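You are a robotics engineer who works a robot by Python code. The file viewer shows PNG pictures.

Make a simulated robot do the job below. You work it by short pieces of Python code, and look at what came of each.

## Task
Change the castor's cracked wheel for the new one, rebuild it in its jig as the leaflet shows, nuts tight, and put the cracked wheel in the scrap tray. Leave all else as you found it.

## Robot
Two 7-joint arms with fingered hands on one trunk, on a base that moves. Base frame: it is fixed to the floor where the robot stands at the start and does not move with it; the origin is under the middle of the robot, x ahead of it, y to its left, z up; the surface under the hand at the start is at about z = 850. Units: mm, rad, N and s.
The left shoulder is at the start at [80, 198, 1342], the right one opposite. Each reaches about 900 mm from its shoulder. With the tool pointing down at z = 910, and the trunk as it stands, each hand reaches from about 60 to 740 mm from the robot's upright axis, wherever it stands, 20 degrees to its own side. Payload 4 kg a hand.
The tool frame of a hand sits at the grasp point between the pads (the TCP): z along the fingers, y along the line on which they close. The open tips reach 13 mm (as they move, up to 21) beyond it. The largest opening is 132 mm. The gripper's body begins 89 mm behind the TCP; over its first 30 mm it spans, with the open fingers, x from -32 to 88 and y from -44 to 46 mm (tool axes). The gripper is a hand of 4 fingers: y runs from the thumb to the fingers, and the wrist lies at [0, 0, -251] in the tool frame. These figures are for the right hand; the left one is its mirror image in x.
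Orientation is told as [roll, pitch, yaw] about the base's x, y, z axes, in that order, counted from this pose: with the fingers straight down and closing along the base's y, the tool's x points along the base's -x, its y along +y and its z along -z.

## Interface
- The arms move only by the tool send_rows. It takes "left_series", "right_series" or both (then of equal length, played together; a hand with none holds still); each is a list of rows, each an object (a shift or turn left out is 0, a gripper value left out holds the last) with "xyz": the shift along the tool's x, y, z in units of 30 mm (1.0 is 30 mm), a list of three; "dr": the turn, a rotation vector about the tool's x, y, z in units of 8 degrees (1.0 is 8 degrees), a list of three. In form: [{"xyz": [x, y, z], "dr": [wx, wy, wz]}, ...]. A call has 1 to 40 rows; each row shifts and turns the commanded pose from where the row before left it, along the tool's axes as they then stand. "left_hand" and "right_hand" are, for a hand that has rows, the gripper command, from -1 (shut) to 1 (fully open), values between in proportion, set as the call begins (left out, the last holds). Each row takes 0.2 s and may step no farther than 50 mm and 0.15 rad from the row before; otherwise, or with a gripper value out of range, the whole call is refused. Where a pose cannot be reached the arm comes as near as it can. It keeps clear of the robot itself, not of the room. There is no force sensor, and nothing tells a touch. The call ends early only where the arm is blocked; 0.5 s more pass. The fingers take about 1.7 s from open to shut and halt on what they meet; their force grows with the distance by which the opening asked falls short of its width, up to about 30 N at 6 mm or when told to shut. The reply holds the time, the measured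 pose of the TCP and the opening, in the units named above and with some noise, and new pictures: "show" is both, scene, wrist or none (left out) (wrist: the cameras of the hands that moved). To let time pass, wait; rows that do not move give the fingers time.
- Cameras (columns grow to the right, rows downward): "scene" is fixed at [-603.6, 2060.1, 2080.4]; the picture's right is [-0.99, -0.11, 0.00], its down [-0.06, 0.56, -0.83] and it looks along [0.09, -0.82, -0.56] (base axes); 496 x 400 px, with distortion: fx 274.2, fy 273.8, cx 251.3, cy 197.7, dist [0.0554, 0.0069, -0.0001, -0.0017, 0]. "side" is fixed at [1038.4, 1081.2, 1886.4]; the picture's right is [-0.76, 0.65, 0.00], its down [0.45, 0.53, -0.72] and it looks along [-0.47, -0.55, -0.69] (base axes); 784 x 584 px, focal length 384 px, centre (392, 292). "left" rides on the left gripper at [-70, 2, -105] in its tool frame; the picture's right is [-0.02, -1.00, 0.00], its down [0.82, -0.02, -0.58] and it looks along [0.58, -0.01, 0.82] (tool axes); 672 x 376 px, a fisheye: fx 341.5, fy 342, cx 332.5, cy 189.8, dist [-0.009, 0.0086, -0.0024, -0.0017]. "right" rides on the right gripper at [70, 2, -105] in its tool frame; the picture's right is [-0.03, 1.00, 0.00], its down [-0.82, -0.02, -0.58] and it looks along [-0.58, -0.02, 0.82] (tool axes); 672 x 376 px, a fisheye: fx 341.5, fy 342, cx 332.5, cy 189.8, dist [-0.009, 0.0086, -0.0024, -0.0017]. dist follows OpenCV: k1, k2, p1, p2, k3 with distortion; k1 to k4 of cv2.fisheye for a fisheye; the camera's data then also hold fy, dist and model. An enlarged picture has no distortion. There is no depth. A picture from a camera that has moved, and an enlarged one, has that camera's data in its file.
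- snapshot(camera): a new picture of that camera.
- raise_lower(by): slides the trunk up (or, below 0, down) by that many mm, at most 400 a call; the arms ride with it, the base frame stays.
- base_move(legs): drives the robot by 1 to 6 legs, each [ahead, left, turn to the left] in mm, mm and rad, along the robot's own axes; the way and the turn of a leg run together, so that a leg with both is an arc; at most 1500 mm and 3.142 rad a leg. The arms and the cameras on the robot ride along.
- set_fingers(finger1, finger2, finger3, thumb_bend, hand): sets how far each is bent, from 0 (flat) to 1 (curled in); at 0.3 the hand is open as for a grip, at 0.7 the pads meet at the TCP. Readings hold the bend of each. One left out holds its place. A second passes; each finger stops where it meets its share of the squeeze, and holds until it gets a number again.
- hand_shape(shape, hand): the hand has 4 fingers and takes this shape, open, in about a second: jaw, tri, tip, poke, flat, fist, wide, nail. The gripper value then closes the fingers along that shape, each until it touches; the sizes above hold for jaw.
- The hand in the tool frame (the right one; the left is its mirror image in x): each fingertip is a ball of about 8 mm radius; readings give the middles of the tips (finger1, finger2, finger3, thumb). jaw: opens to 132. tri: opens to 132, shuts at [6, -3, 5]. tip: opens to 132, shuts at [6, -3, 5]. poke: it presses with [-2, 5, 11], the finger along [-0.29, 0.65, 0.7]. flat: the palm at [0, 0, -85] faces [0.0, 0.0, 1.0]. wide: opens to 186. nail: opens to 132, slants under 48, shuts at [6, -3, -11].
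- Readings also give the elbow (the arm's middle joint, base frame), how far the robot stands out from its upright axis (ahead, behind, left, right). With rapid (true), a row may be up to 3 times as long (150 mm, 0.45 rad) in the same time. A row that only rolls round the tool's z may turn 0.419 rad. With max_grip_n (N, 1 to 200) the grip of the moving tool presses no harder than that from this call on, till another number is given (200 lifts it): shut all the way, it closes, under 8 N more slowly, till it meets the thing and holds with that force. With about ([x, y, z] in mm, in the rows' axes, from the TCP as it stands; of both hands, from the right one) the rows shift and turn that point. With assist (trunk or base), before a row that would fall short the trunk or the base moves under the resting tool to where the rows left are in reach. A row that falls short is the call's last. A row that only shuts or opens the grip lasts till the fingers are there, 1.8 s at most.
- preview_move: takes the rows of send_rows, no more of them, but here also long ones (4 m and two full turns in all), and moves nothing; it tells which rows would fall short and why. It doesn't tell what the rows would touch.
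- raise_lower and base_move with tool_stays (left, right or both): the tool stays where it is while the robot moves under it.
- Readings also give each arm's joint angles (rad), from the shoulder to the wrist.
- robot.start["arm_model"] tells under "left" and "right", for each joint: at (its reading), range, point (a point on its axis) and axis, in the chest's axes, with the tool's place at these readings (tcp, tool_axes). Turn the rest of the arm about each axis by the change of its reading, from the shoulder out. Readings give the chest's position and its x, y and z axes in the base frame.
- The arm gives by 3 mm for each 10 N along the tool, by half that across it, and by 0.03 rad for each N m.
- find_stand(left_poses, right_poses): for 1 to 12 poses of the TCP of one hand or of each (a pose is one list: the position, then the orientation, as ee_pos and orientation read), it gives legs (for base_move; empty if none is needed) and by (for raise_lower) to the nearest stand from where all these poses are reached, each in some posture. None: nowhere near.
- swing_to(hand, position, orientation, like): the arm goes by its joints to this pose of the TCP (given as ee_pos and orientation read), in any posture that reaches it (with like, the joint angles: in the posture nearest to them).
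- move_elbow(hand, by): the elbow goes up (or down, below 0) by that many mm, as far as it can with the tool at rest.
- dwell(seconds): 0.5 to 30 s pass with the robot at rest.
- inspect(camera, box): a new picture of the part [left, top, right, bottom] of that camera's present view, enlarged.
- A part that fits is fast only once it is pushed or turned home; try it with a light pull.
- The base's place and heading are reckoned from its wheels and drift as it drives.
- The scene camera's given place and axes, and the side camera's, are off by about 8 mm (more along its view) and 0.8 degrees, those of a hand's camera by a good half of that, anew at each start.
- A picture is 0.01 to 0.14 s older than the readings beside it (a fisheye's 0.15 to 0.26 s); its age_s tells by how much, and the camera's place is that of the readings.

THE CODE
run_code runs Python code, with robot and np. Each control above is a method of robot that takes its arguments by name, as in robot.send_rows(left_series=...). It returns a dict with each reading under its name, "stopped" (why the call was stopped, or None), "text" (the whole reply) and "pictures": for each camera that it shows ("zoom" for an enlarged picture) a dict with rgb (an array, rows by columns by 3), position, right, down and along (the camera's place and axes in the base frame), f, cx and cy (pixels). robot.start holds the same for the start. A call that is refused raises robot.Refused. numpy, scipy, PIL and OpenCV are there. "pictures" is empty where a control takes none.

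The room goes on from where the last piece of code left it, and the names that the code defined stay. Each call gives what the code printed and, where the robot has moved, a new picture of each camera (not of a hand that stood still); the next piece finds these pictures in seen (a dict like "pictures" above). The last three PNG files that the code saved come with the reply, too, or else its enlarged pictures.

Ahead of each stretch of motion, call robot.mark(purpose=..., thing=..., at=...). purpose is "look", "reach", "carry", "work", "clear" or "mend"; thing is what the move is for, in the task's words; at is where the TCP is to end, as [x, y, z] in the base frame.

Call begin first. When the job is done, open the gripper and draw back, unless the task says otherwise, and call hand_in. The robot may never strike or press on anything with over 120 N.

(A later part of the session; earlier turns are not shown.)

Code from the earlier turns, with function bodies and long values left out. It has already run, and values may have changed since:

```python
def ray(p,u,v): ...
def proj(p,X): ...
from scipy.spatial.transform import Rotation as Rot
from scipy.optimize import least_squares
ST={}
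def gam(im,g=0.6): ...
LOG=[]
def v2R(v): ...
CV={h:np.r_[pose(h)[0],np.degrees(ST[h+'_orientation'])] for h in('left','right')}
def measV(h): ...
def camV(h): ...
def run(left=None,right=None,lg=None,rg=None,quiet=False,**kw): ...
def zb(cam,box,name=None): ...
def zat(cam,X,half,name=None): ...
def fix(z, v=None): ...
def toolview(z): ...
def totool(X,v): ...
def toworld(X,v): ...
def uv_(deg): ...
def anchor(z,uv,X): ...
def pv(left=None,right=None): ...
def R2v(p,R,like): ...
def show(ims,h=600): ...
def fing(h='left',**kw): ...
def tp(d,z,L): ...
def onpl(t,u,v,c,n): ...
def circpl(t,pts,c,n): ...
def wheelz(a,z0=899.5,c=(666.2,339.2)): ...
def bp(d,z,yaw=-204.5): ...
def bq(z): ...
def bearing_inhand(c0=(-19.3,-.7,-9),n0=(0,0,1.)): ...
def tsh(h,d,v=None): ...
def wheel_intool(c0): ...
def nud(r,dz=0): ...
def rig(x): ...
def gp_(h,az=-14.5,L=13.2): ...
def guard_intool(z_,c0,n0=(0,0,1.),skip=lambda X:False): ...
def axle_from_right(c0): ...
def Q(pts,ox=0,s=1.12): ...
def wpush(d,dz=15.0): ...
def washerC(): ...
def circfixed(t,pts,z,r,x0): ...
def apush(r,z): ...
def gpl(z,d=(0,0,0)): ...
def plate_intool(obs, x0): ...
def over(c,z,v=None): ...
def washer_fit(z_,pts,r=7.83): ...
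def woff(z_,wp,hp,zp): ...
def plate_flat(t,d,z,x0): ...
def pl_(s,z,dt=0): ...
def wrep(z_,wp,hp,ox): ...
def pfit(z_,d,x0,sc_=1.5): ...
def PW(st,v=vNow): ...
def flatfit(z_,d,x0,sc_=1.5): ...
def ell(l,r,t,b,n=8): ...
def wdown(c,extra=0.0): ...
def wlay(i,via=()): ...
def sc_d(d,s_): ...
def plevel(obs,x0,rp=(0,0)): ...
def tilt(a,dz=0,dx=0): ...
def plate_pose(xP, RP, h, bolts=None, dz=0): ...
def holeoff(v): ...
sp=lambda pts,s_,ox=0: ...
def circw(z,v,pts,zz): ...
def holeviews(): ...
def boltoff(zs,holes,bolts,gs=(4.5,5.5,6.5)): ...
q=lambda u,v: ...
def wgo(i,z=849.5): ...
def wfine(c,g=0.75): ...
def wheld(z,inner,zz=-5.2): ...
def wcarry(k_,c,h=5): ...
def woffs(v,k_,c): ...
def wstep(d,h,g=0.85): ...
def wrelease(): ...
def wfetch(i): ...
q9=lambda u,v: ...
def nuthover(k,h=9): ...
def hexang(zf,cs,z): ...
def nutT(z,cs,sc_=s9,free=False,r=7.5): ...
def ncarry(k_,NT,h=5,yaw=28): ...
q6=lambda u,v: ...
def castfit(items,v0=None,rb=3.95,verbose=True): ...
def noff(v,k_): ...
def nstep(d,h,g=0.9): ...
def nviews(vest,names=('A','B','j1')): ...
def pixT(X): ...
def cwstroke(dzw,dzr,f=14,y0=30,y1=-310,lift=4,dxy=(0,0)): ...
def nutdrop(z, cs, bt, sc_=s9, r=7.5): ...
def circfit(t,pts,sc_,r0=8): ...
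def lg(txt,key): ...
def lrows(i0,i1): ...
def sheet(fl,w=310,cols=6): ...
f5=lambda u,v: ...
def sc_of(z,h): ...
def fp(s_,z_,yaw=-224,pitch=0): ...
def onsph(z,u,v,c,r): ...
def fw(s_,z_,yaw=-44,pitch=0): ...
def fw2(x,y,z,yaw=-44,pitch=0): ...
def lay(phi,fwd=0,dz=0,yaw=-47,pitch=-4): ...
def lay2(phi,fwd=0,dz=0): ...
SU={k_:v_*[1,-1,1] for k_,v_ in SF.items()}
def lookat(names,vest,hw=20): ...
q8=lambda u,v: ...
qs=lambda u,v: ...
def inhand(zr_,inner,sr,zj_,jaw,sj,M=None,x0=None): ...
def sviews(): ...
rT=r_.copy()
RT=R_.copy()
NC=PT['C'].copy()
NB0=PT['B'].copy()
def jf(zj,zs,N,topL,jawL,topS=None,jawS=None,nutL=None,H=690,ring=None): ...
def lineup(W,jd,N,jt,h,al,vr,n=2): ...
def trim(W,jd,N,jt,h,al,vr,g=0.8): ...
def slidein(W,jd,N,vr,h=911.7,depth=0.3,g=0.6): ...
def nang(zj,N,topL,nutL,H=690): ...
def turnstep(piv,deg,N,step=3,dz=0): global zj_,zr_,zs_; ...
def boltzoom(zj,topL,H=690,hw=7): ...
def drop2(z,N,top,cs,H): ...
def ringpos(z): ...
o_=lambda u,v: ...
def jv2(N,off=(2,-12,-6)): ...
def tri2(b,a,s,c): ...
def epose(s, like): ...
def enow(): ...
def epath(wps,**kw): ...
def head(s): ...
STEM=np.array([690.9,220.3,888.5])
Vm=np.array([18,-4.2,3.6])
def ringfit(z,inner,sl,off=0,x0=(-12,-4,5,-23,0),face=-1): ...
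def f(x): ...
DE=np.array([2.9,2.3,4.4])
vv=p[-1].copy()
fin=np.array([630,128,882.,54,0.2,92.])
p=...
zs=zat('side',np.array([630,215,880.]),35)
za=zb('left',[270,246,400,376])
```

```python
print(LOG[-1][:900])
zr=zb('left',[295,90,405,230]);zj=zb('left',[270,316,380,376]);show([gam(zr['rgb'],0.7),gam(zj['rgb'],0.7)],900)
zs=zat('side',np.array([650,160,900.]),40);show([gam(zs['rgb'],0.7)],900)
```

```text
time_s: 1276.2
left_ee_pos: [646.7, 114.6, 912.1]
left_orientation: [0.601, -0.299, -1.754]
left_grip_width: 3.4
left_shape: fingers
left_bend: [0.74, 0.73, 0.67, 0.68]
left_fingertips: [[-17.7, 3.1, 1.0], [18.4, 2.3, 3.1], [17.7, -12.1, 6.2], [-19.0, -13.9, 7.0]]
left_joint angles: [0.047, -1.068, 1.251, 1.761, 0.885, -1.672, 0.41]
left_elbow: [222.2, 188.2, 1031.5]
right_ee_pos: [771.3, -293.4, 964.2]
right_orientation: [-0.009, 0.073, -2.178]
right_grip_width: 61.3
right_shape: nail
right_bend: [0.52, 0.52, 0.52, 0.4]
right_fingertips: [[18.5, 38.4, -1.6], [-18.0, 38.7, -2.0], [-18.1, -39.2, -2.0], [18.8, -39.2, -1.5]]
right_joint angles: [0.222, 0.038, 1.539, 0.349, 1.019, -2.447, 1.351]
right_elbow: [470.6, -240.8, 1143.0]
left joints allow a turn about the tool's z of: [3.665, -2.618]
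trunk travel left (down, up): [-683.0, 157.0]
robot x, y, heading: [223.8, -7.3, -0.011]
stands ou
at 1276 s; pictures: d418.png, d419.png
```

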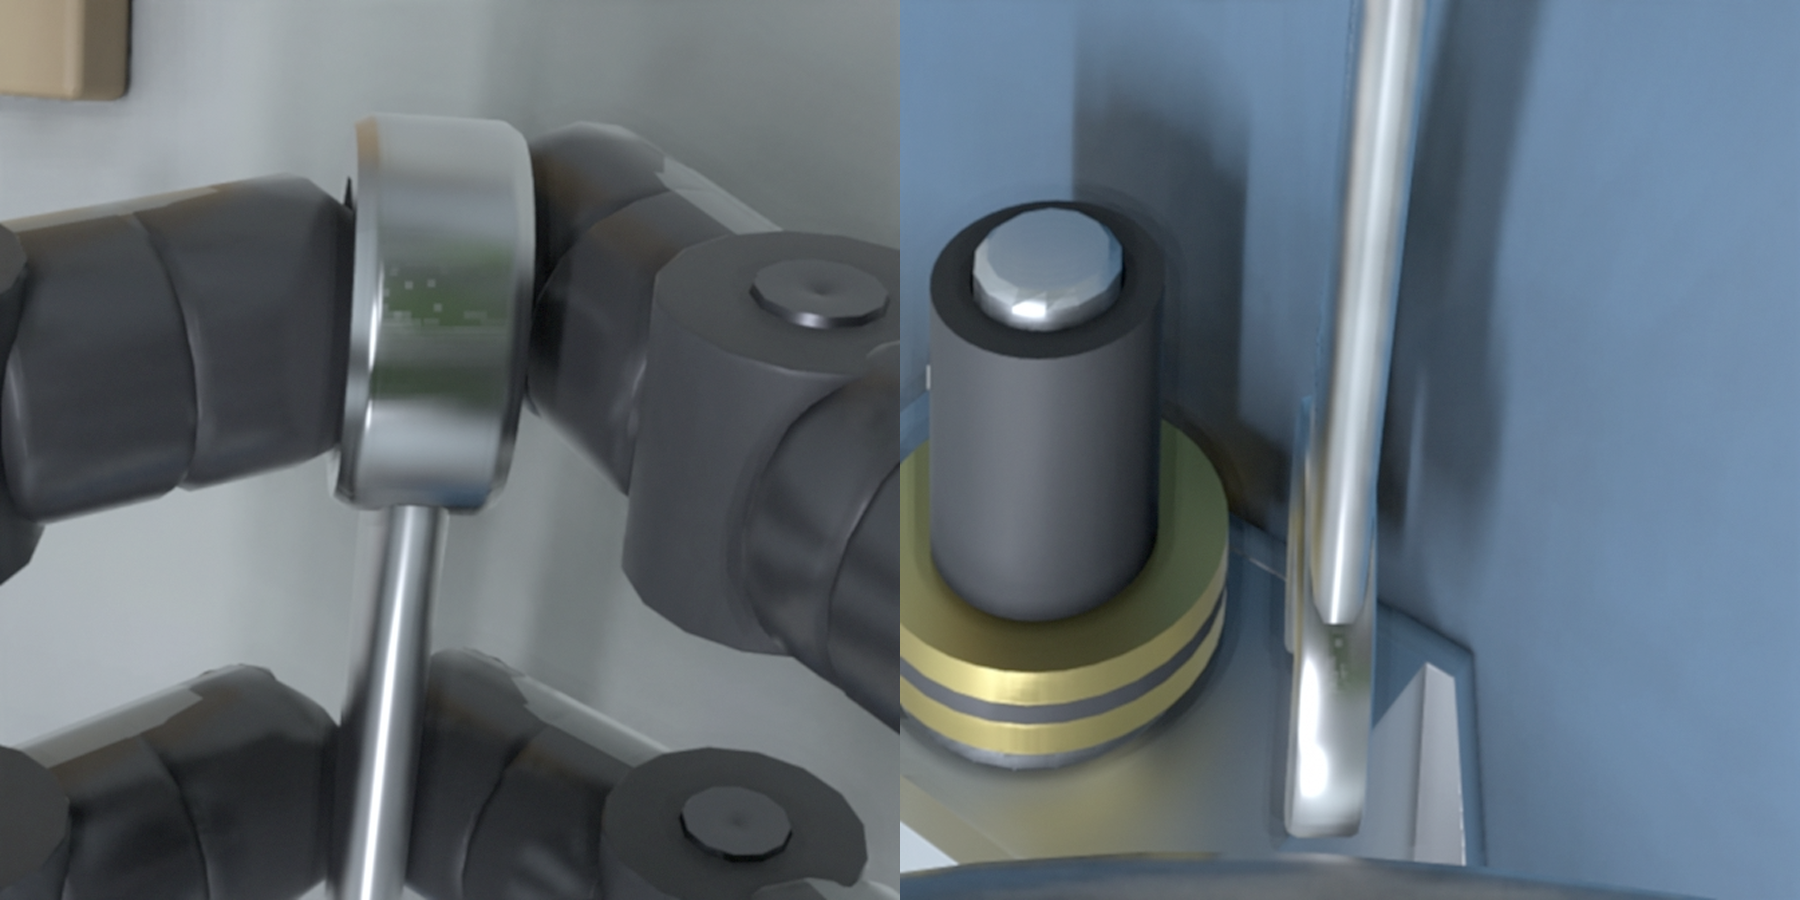

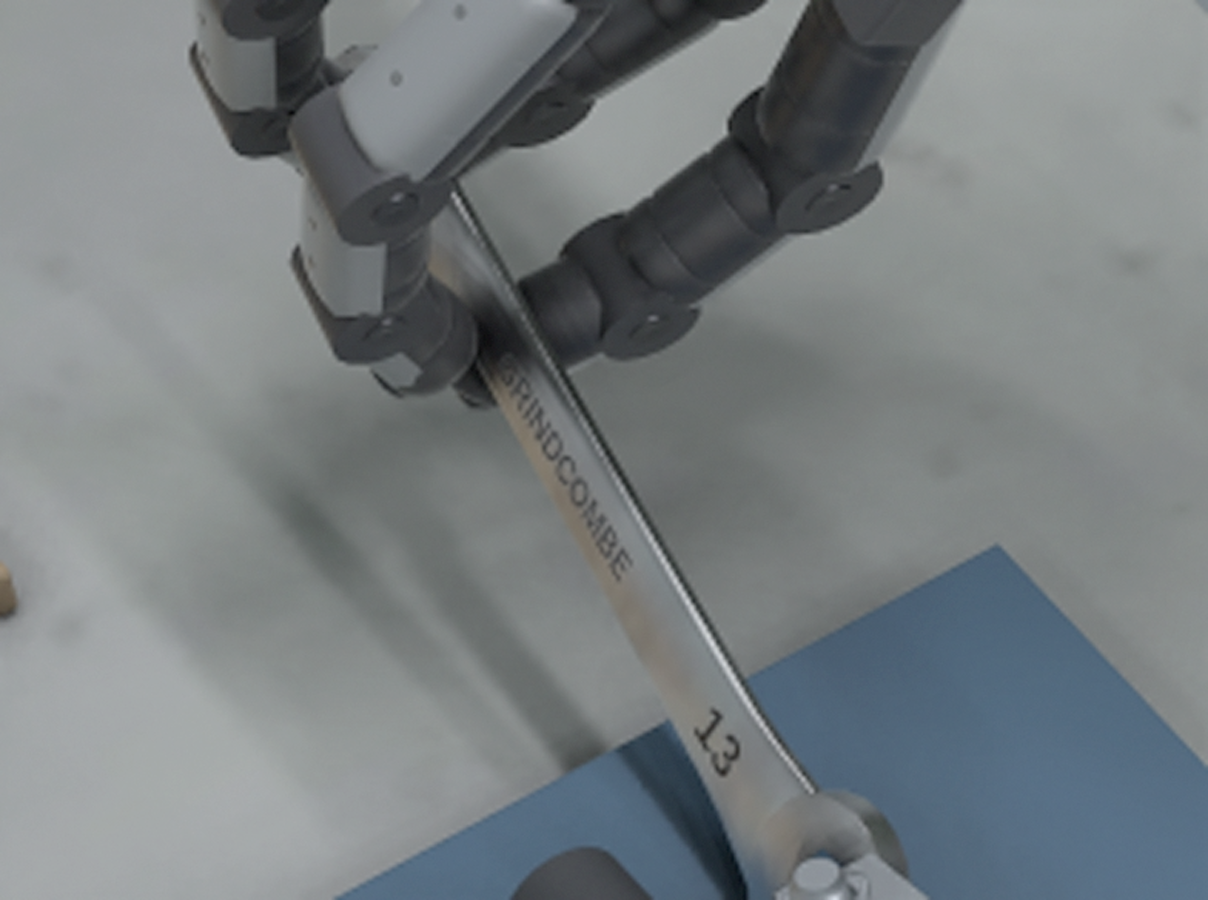

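```python
ss=900/584;sl=900/672
zs=zat('side',np.array([655,215,890.]),42);show([gam(zs['rgb'],0.7)],900)
for nm,Pw in [('C',NC),('B',NB0),('jig',[596,186.7,865.9]),('stem',STEM)]: print(nm,(np.array(proj(zs,Pw))*ss).round(0))
vr=np.r_[CV['left'][:3],(measV('left')[3:]+camV('left')[3:])/2]
b=fix(zj,vr);d=ray(b,(1048-900)/sl,275/sl);o=STEM-b['position'];vr[:3]+=o-d*(o@d);print('hand d',(vr-CV['left']).round(1))
t_=toolview(zr);d1=ray(t_,445/sl,115/sl);d2=ray(t_,418/sl,508/sl);dm=(d1+d2)/np.linalg.norm(d1+d2);ha=np.arccos(d1@d2)/2;rc=t_['position']+dm*10.7/np.sin(ha);print('ring',rc.round(1),toworld(rc,vr).round(1))
bj=fix(zj,vr);d=ray(bj,(1323-900)/sl,830/sl);pr=toworld(rc,vr);o=bj['position']-pr;t=-(o@d)+np.sqrt((o@d)**2-o@o+159.8**2);Pt=bj['position']+t*d;print('tipB',Pt.round(1),totool(Pt,vr).round(1),(np.array(proj(zs,Pt))*ss).round(0))
```

```text
C [458. 706.]
B [678. 588.]
jig [862. 258.]
stem [405. 597.]
hand d [ 3.  -0.1  2.4 -0.  -0.  -0. ]
ring [-19.4  -8.9  -1.3] [638.1  96.6 916.5]
tipB [660.  253.1 892.6] [138.4  -1.3 -25. ] [715. 605.]
at 1276 s; pictures: d420.png
```

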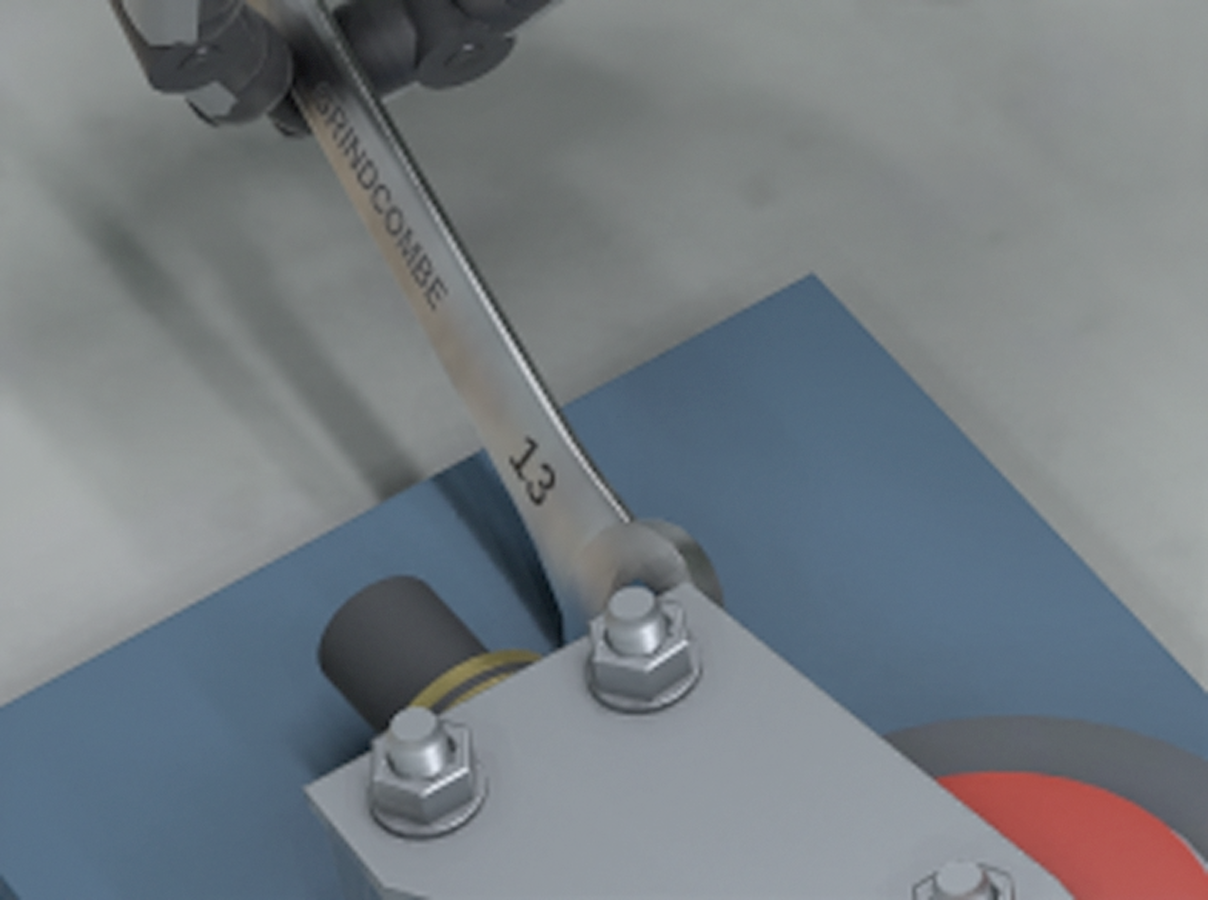

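```python
a_=totool(Pt,vr)-rc;a_/=np.linalg.norm(a_);n_=np.array([0,1.,0]);n_-=a_*(n_@a_);n_/=np.linalg.norm(n_)
Rb=np.c_[a_,np.cross(n_,a_),n_];RTe=Rb@Rot.from_euler('z',-np.arctan2(12.3,159.3)).as_matrix();Pp=rc.copy();DE=np.array([3,0.5,3.]);print(enow().round(1))
fin=np.array([686,127,887,60,0.6,112.])
p=epath([[646,91,913,56,8,90],[668,107,901,58,4.3,104],fin],step=14,astep=5);print(len(p),p[-1].round(1))
if pv(left=p):
    robot.mark(purpose='mend',thing='spanner (lay it flat on the jig to grip anew)',at=[float(a) for a in p[-1][:3]])
    run(left=p+[p[-1]]*2);print(ST['left_fingertips'],enow().round(1),ST['left_elbow'])
    zs=zat('side',np.array([660,205,880.]),38);za=zb('left',[270,100,400,376]);show([gam(zs['rgb'],0.7)],900);show([gam(za['rgb'],0.7)],900)
```

```text
[638.2  97.2 917.   55.9  12.2  79.6]
9 [683.3 147.8 885.5  30.3  -5.5 -67.7]
every row is in reach
1278.5 l cmd [683.3 147.8 885.5  30.3  -5.5 -67.7] err [ 0.63 -1.34 -0.69 -0.16 -0.09  0.11] camerr [ 1.56  0.03 -1.23 -0.03 -0.12  0.11] w 0.0 q [-0.272, -0.916, 1.323, 1.515, 0.284, -1.738, 1.199] chestz 1273.1
[[-18.6, 3.4, -1.2], [17.8, 5.2, 3.8], [17.7, -11.2, 4.9], [-17.7, -10.0, 5.1]] [686.  127.  887.   60.    0.6 112. ] [271.4, 201.4, 1031.2]
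at 1279 s; pictures: scene, left, side, d421.png, d422.png
```

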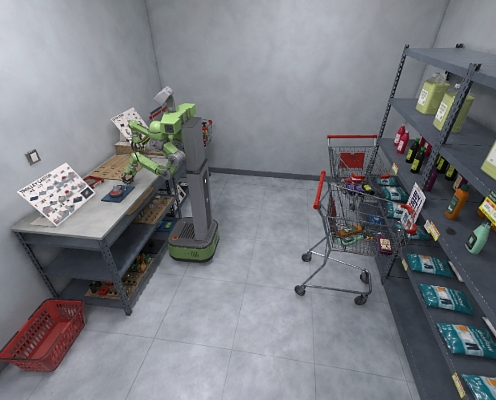

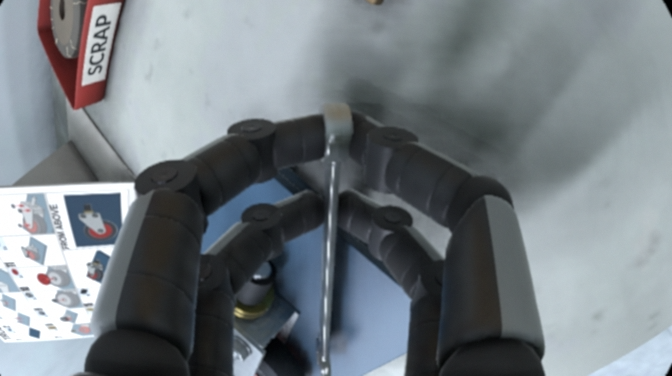

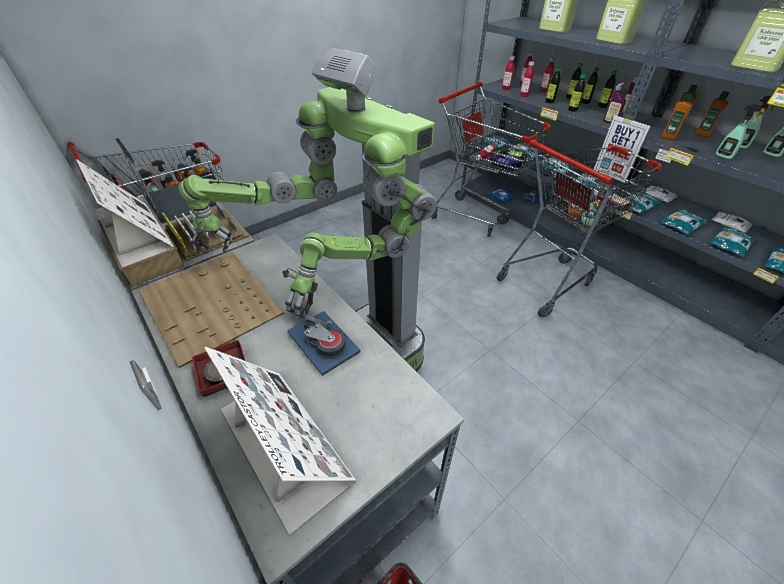

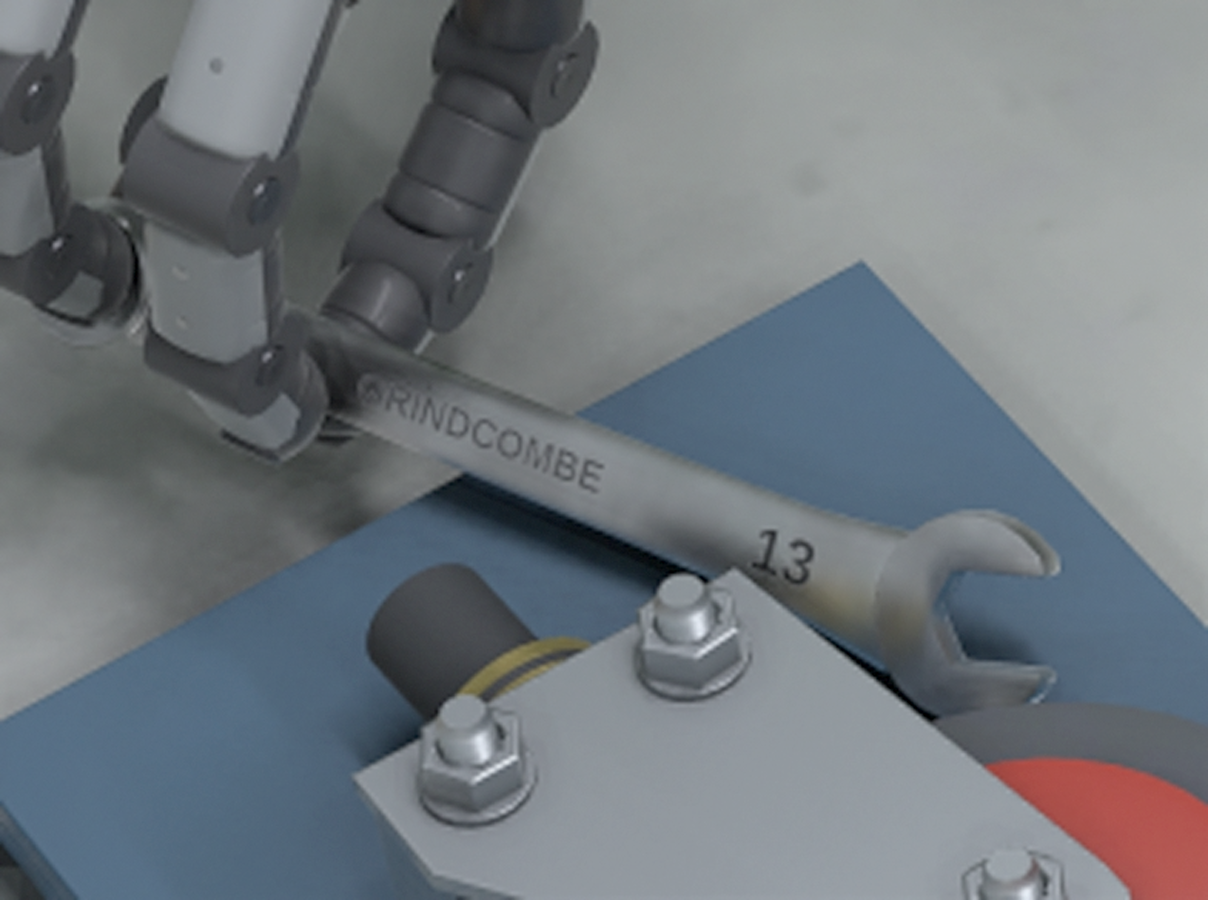

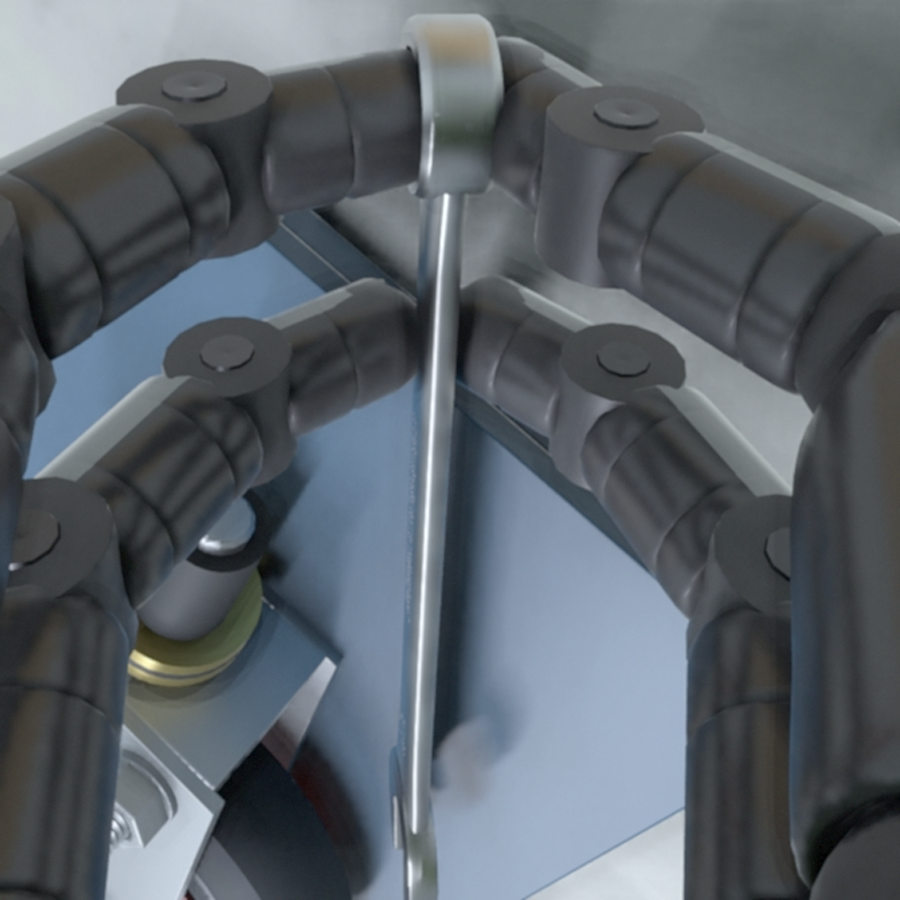

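```python
ss=900/584;sl=900/672
s=anchor(zs,(466/ss,714/ss),NC)
zj=zb('left',[225,255,345,375]);show([gam(zj['rgb'],0.7)],900)
vr=np.r_[CV['left'][:3]+np.array([1.5,0.,0]),(measV('left')[3:]+camV('left')[3:])/2]
def f(x):
    R=Rot.from_euler('xyz',x[3:6],degrees=True).as_matrix();p=x[:3];E=[]
    for k_,uv in {'tipA':(1040,683),'tipB':(1046,573),'cA':(950,652),'cB':(955,572)}.items():
        E+=list(np.cross(p+R@SU[k_]-s['position'],ray(s,uv[0]/ss,uv[1]/ss))/0.8)
    E+=list((p-toworld(np.array([-18.8,-4,2.]),vr))/1.5)
    Rt=v2R(vr).T@R;pt=totool(p,vr);t=toolview(za)
    for u,v in [(445,220),(422,820)]:
        d=ray(t,u/sl,v/sl);nn=np.cross(d,Rt[:,0]);nn/=np.linalg.norm(nn);E.append((pt+Rt@[0,5,0]-t['position'])@nn/0.3)
    E.append((Rt[2,2])/0.08)
    return np.array(E)
r=least_squares(f,[686,127,887,60,0.6,112.],loss='soft_l1');xs=r.x;Rs=Rot.from_euler('xyz',xs[3:6],degrees=True).as_matrix()
print(xs.round(1),np.abs(r.fun).round(1));print('head',(xs[:3]+Rs@[150,1.5,0]).round(1))
for nm,Pt_,rr in [('V',Vm,0),('f3 DIP',(18,-35,-15),10),('f3 tip',(18,-11.7,5.2),8),('f2 tip',(18,5,4),8),('th DIP open',(-18,-47,-15),10),('th tip',(-18,-26,6),8)]:
    print(nm,(toworld(np.array(Pt_,float),vr)-[0,0,rr]).round(1))
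```

```text
anchor side [ 0.1 -0.3  0.3]
[689.1 129.6 883.8  58.2   2.4 114.1] [0.1 0.8 0.6 0.3 0.1 0.2 1.3 0.7 0.1 0.5 0.2 0.4 0.4 0.2 0.1 0.  0.1 0.4]
head [627.2 266.2 878.9]
V [676.5 163.2 878.5]
f3 DIP [643.2 149.6 869.1]
f3 tip [671.4 160.6 865.4]
f2 tip [683.8 166.7 874.8]
th DIP open [647.5 112.  866.6]
th tip [674.3 122.2 861.1]
at 1279 s; pictures: d423.png
```

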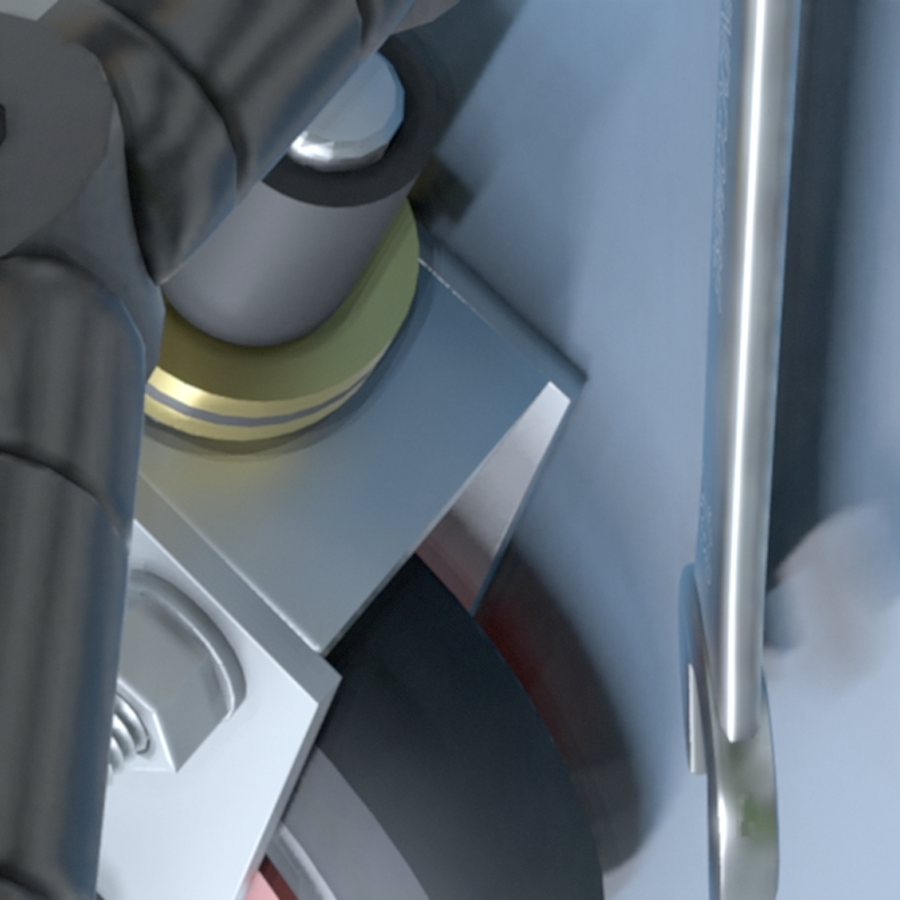

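```python
c=CV['left'].copy();hd=xs[:3]+Rs@[150,1.5,0];axw=np.cross([0,0,1],uv_(114.1))
Rr=Rot.from_rotvec(-np.radians(2.3)*axw).as_matrix();v=R2v(hd+Rr@(c[:3]-hd)+[1.5,-1.5,0],Rr@v2R(c),c);print((v-c).round(1))
robot.mark(purpose='mend',thing='spanner (let it lie flat on the jig)',at=[float(a) for a in v[:3]])
run(left=[(c+v)/2,v])
fing(finger1=0.60,thumb_bend=0.585)
zs=zat('side',np.array([660,195,880.]),38);za=zb('left',[270,80,400,230]);show([gam(zs['rgb'],0.7),gam(za['rgb'],0.7)],760)
```

```text
[ 1.6 -1.6 -5.3 -0.1  2.3  0. ]
1279.3 l cmd [684.8 146.2 880.2  30.2  -3.2 -67.7] err [ 0.57  1.21  0.17 -0.08 -0.21  0.1 ] camerr [ 2.24  0.78 -1.7  -0.2  -0.23 -0.04] w 0.0 q [-0.295, -0.888, 1.323, 1.478, 0.258, -1.759, 1.215] chestz 1273.1
  1280.2 left [[-18.2, 14.3, 1.2], [18.1, 2.5, 2.2], [18.2, -14.5, 5.3], [-18.6, -26.2, 4.1]] err [ 0.6  1.   0.2 -0.2 -0.3 -0. ]
at 1280 s; pictures: scene, left, side, d424.png
```

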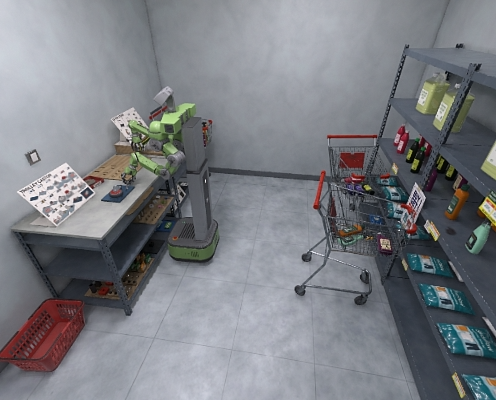

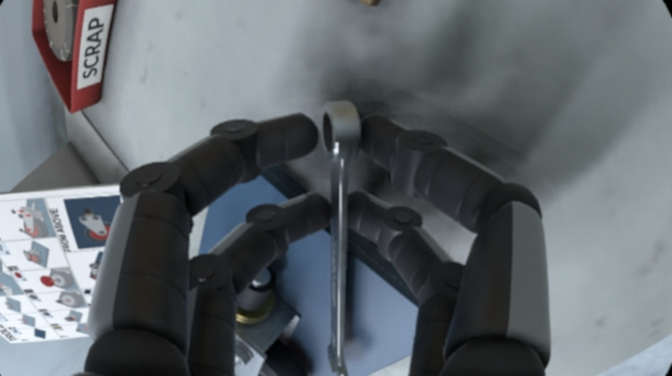

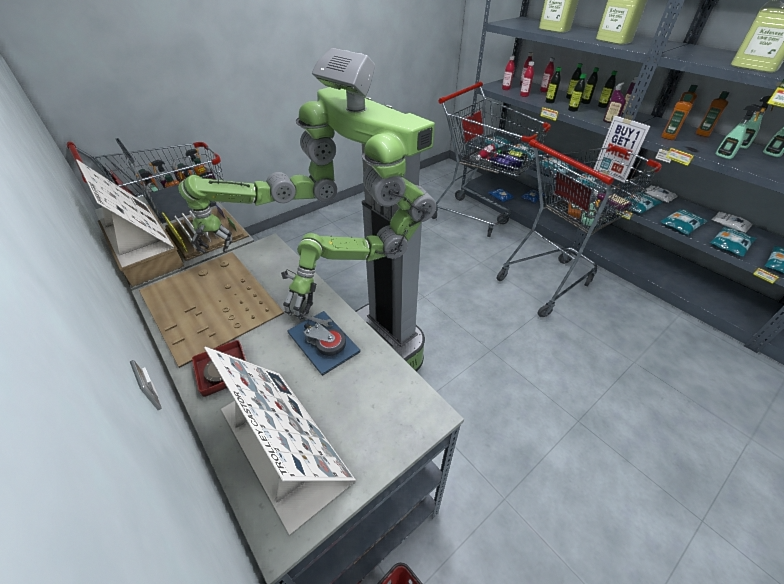

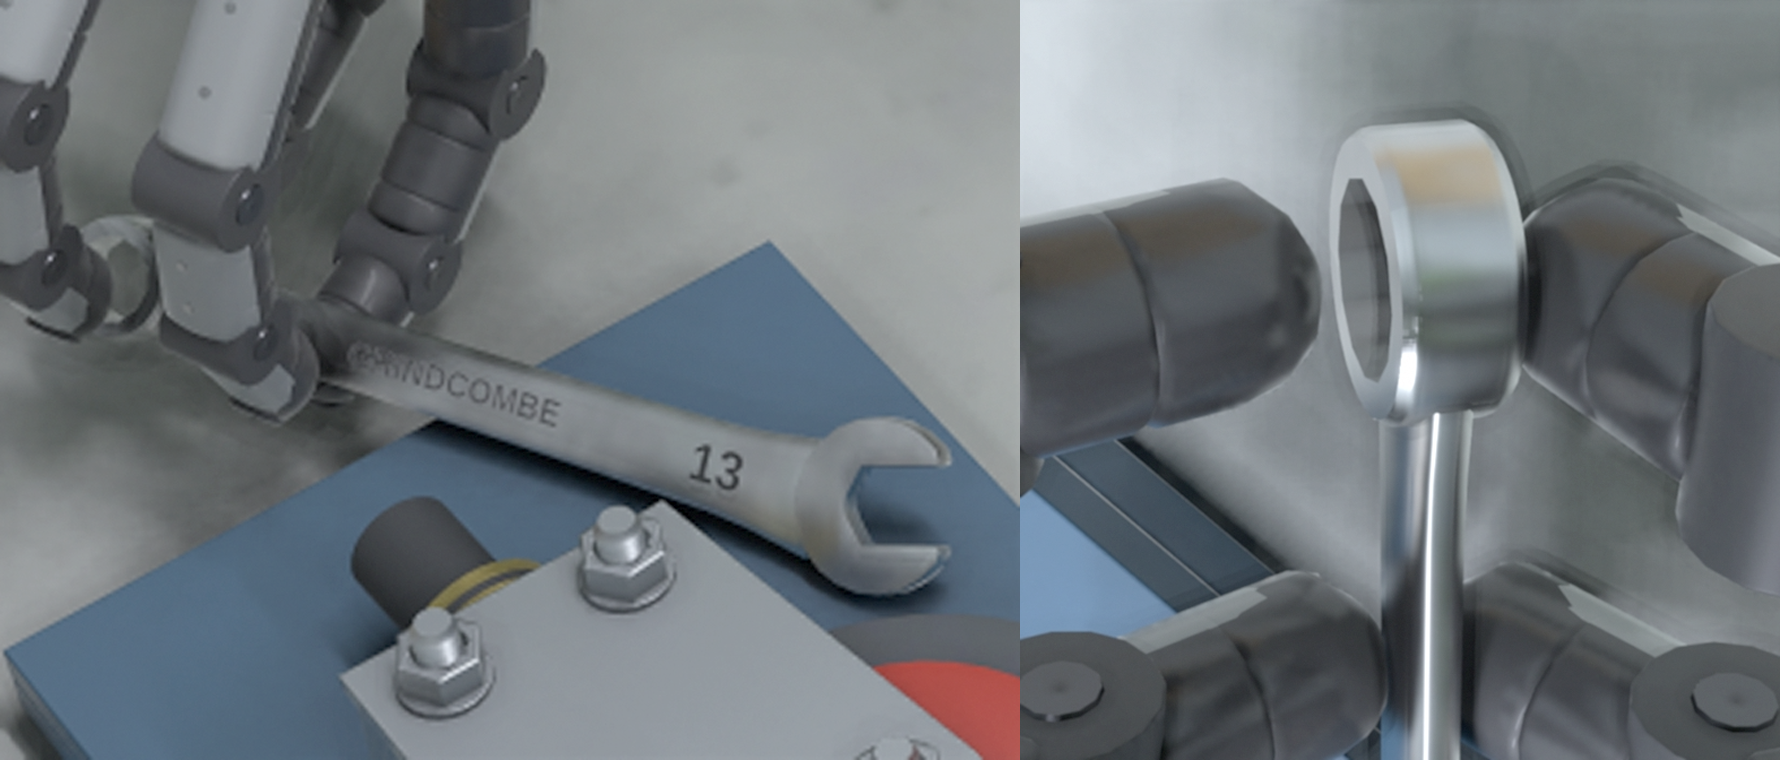

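```python
fing(finger1=0.58,finger2=0.58,finger3=0.56,thumb_bend=0.55)
zs=zat('side',np.array([660,195,875.]),38);za=zb('left',[230,80,450,376]);show([gam(zs['rgb'],0.7),gam(za['rgb'],0.7)],760)
```

```text
1281.5 left [[-17.4, 30.4, 6.5], [18.0, 21.9, 4.9], [17.8, -30.3, 4.7], [-18.0, -31.6, 4.8]] err [ 0.7  1.1  0.4 -0.1 -0.3 -0. ]
at 1281 s; pictures: scene, left, side, d425.png
```

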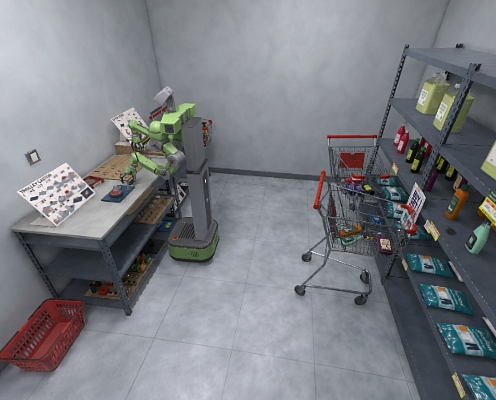

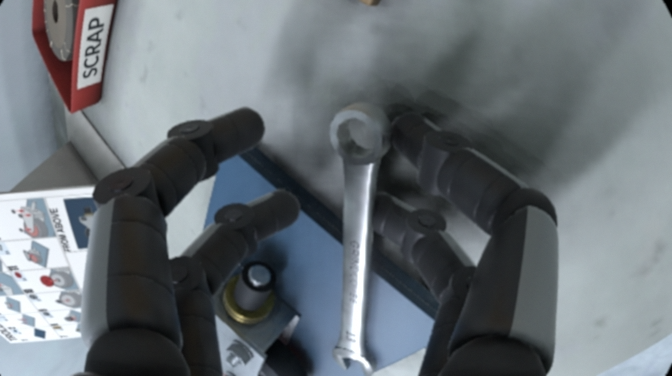

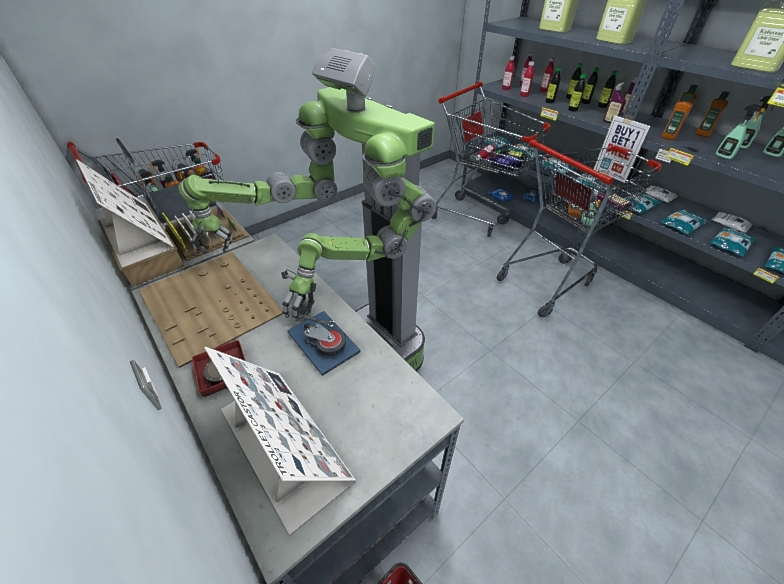

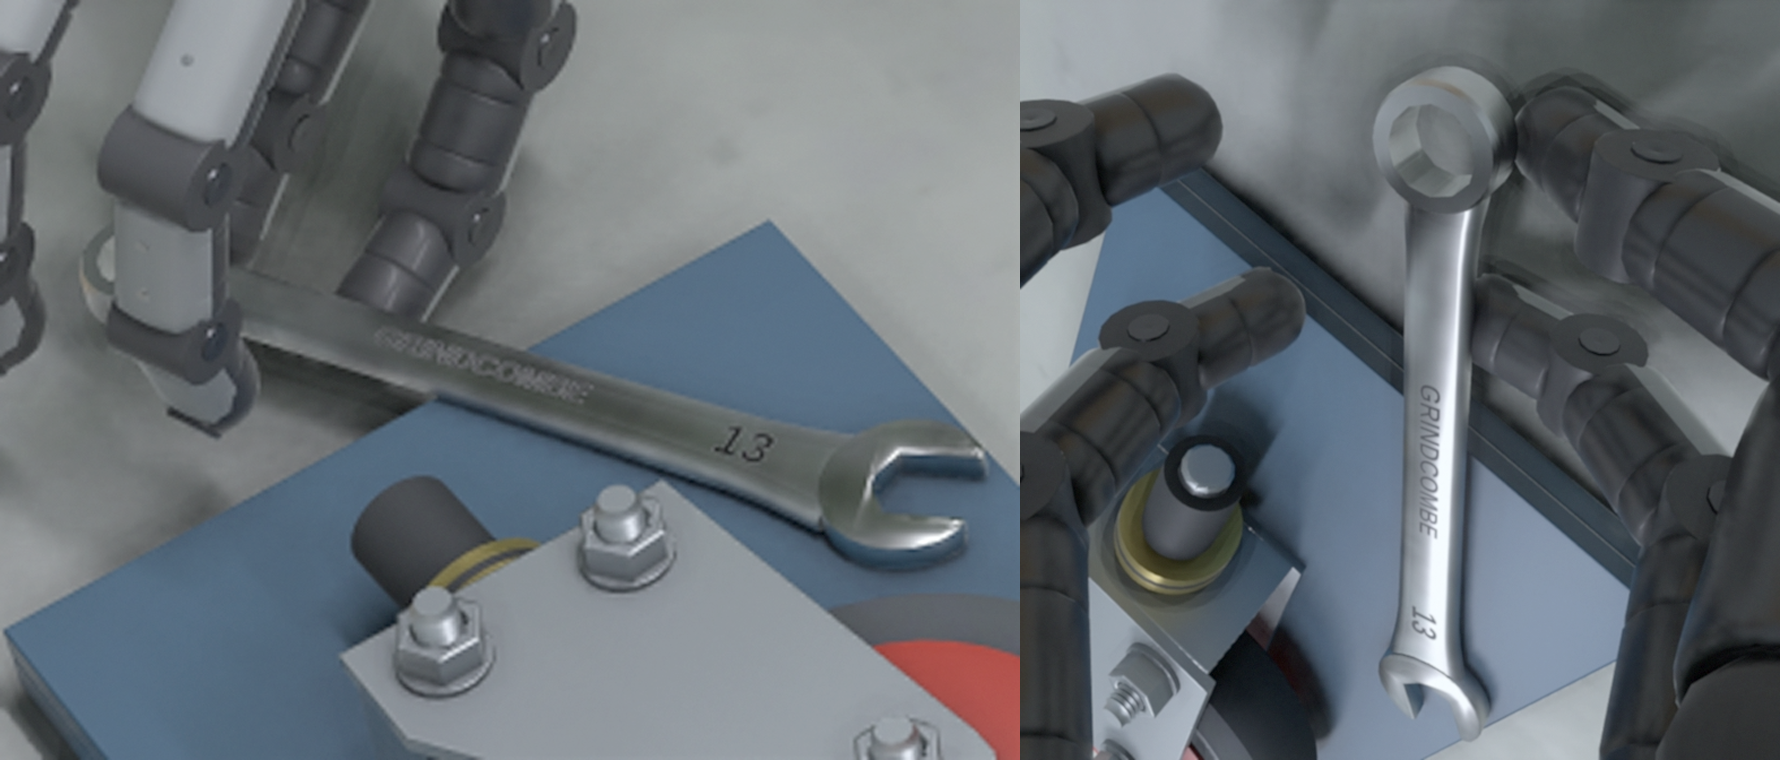

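```python
zr=zb('left',[320,95,400,175]);zj=zb('left',[322,326,382,376]);show([gam(zr['rgb'],0.8),gam(zj['rgb'],0.8)],900)
zst=zb('left',[228,248,288,308]);zs=zat('side',np.array([650,205,872.]),38);show([gam(zs['rgb'],0.7),gam(zst['rgb'],0.8)],760)
```

```text
at 1281 s; pictures: d426.png, d427.png
```

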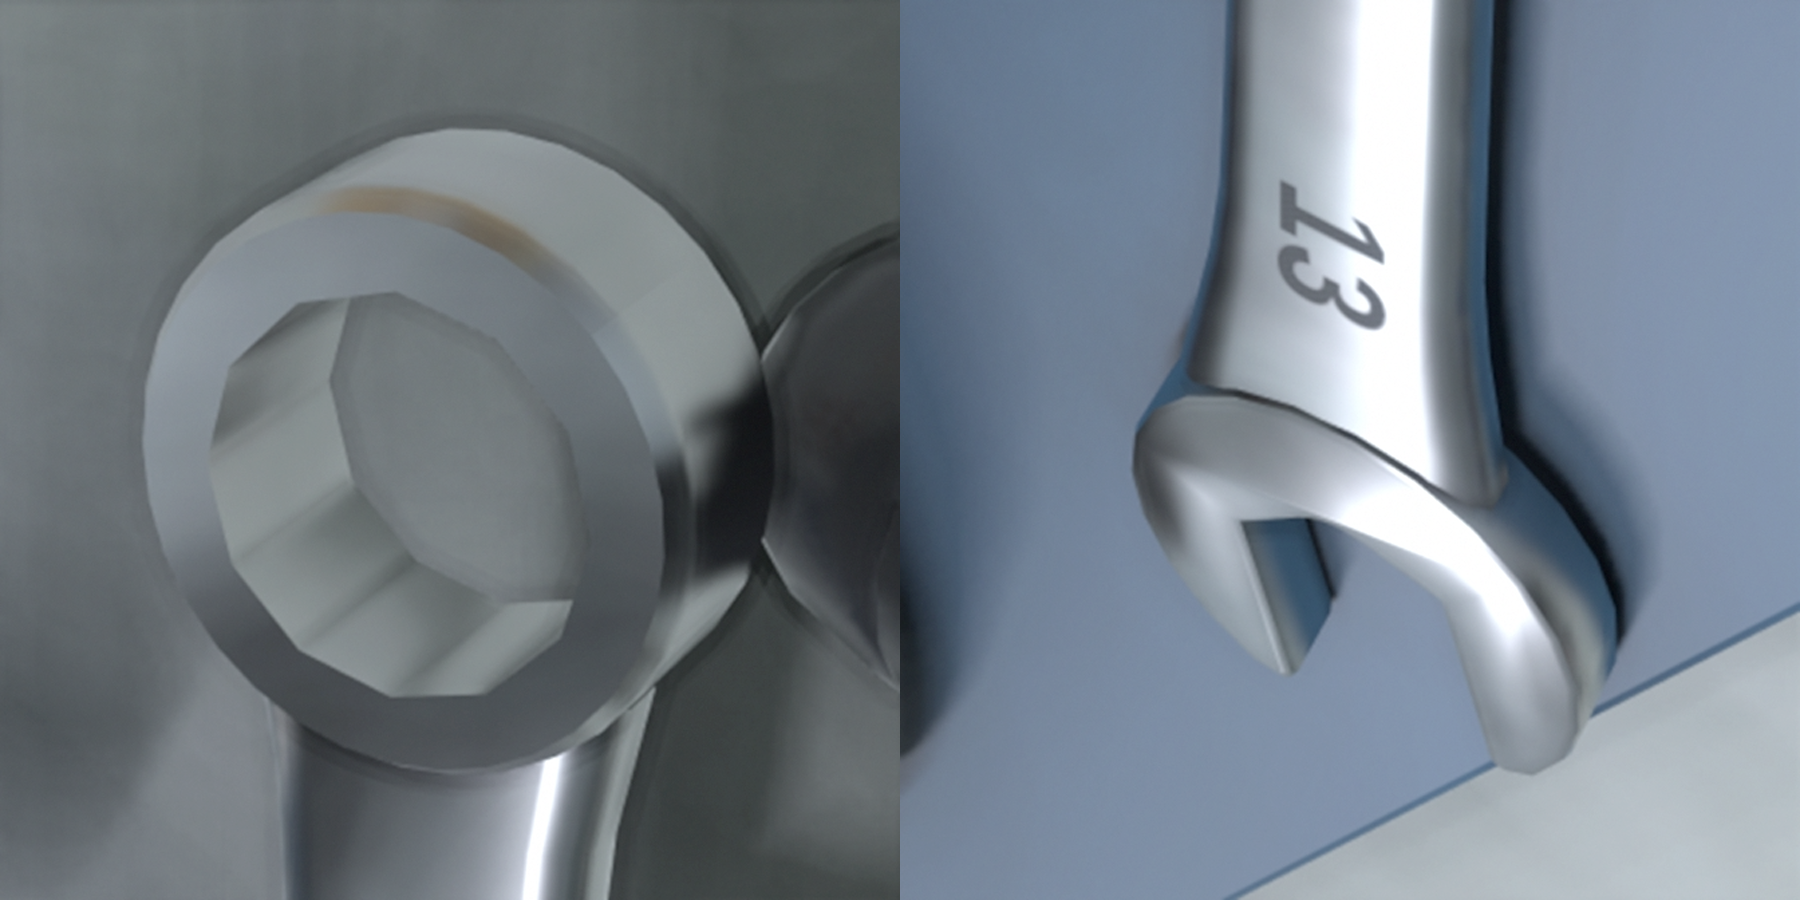

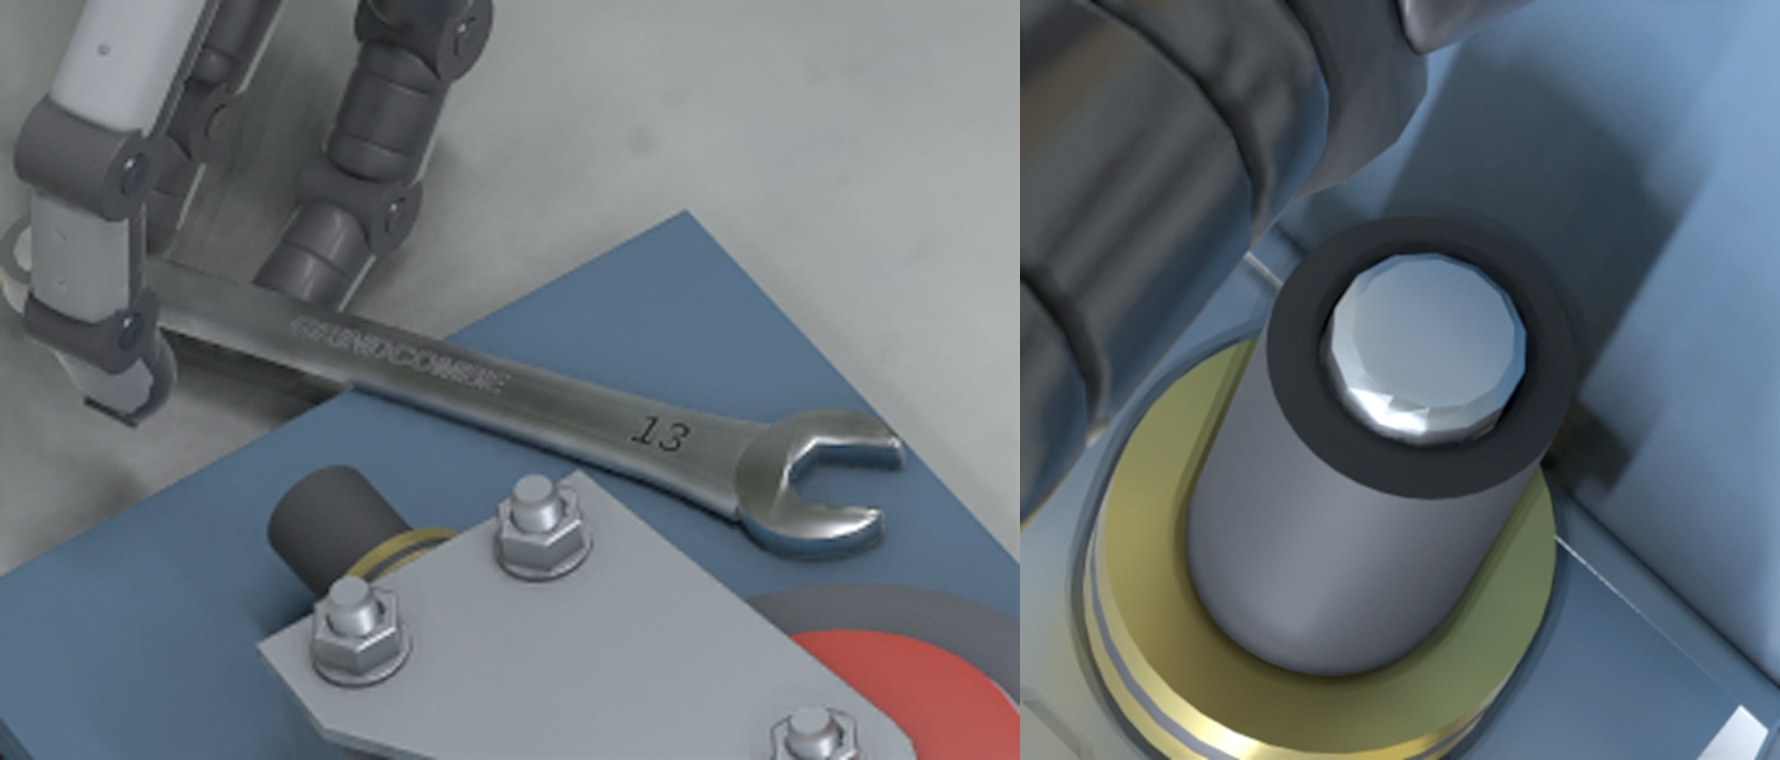

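```python
sl=900/672
def lying(zr_,inner,zj_,jaw,H=900,off=900,x0=None):
    # spanner lying on the jig: fit in the frame of the hand's commanded pose with measured orientation
    sl=H/672;v=np.r_[CV['left'][:3],(measV('left')[3:]+camV('left')[3:])/2];br=fix(zr_,v);bj=fix(zj_,v)
    def f(x):
        R=Rot.from_euler('xyz',x[3:6],degrees=True).as_matrix();E=[];n=R[:,2];c=x[:3]+R@SU['ring']
        for u,w in inner:
            d=ray(br,u/sl,w/sl);Pq=br['position']+d*((c-br['position'])@n)/(d@n);E.append((np.linalg.norm(Pq-c)-7.5)/0.06)
        for k_,(u,w) in jaw.items(): E+=list(np.cross(x[:3]+R@SU[k_]-bj['position'],ray(bj,(u-off)/sl,w/sl))/0.3)
        return np.r_[E,x[3]/1.0,(x[4]+0.8)/0.5]
    r=least_squares(f,np.r_[toworld(np.array([-18,0,5.]),v),0,0,v[5]+180] if x0 is None else x0,loss='soft_l1');x=r.x
    print('ring',x[:3].round(1),'rpy',x[3:].round(1),'in tool',totool(x[:3],v).round(1),'res',np.abs(r.fun).max().round(1));return x,v
inner=[(300,303),(397,291),(494,338),(568,430),(588,540),(561,637),(486,694),(391,697),(298,649),(231,558),(209,455),(231,366)]
xl,vl=lying(zr,inner,zj,{'tipA':(1285,672),'tipB':(1500,768),'cA':(1240,521),'cB':(1448,603)})
ss=760/584;s=anchor(zs,(349/ss,594/ss),NC)
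for k_,uv in {'tipA':(878,512),'tipB':(900,447),'cA':(797,503),'cB':(812,443)}.items():
    d=ray(s,uv[0]/ss,uv[1]/ss);Pq=s['position']+d*(872.3-s['position'][2])/d[2];Pm=xl[:3]+Rot.from_euler('xyz',xl[3:],degrees=True).as_matrix()@SU[k_];print(k_,Pq.round(1),(Pq-Pm).round(1))
print(RT.round(3),rT,Rot.from_matrix(RT).as_euler('xyz',degrees=True))
```

```text
ring [681.9 123.8 873.6] rpy [  1.1   2.1 116.3] in tool [-19.1 -13.6   1.2] res 5.7
  anchor side [-0.4 -0.2  0.3]
tipA [613.  271.6 872.3] [0.8 0.2 1.5]
tipB [601.8 261.9 872.3] [1.4 0.7 1. ]
cA [622.2 261.  872.3] [1.  1.6 1. ]
cB [612.6 251.3 872.3] [1.6 0.3 0.6]
[[ 0.999  0.013 -0.035]
 [ 0.015 -0.998  0.059]
 [-0.034 -0.06  -0.998]] [-18.528  -1.993   4.673] [-176.58     1.966    0.849]
at 1281 s; pictures: none, as the robot has not moved
```

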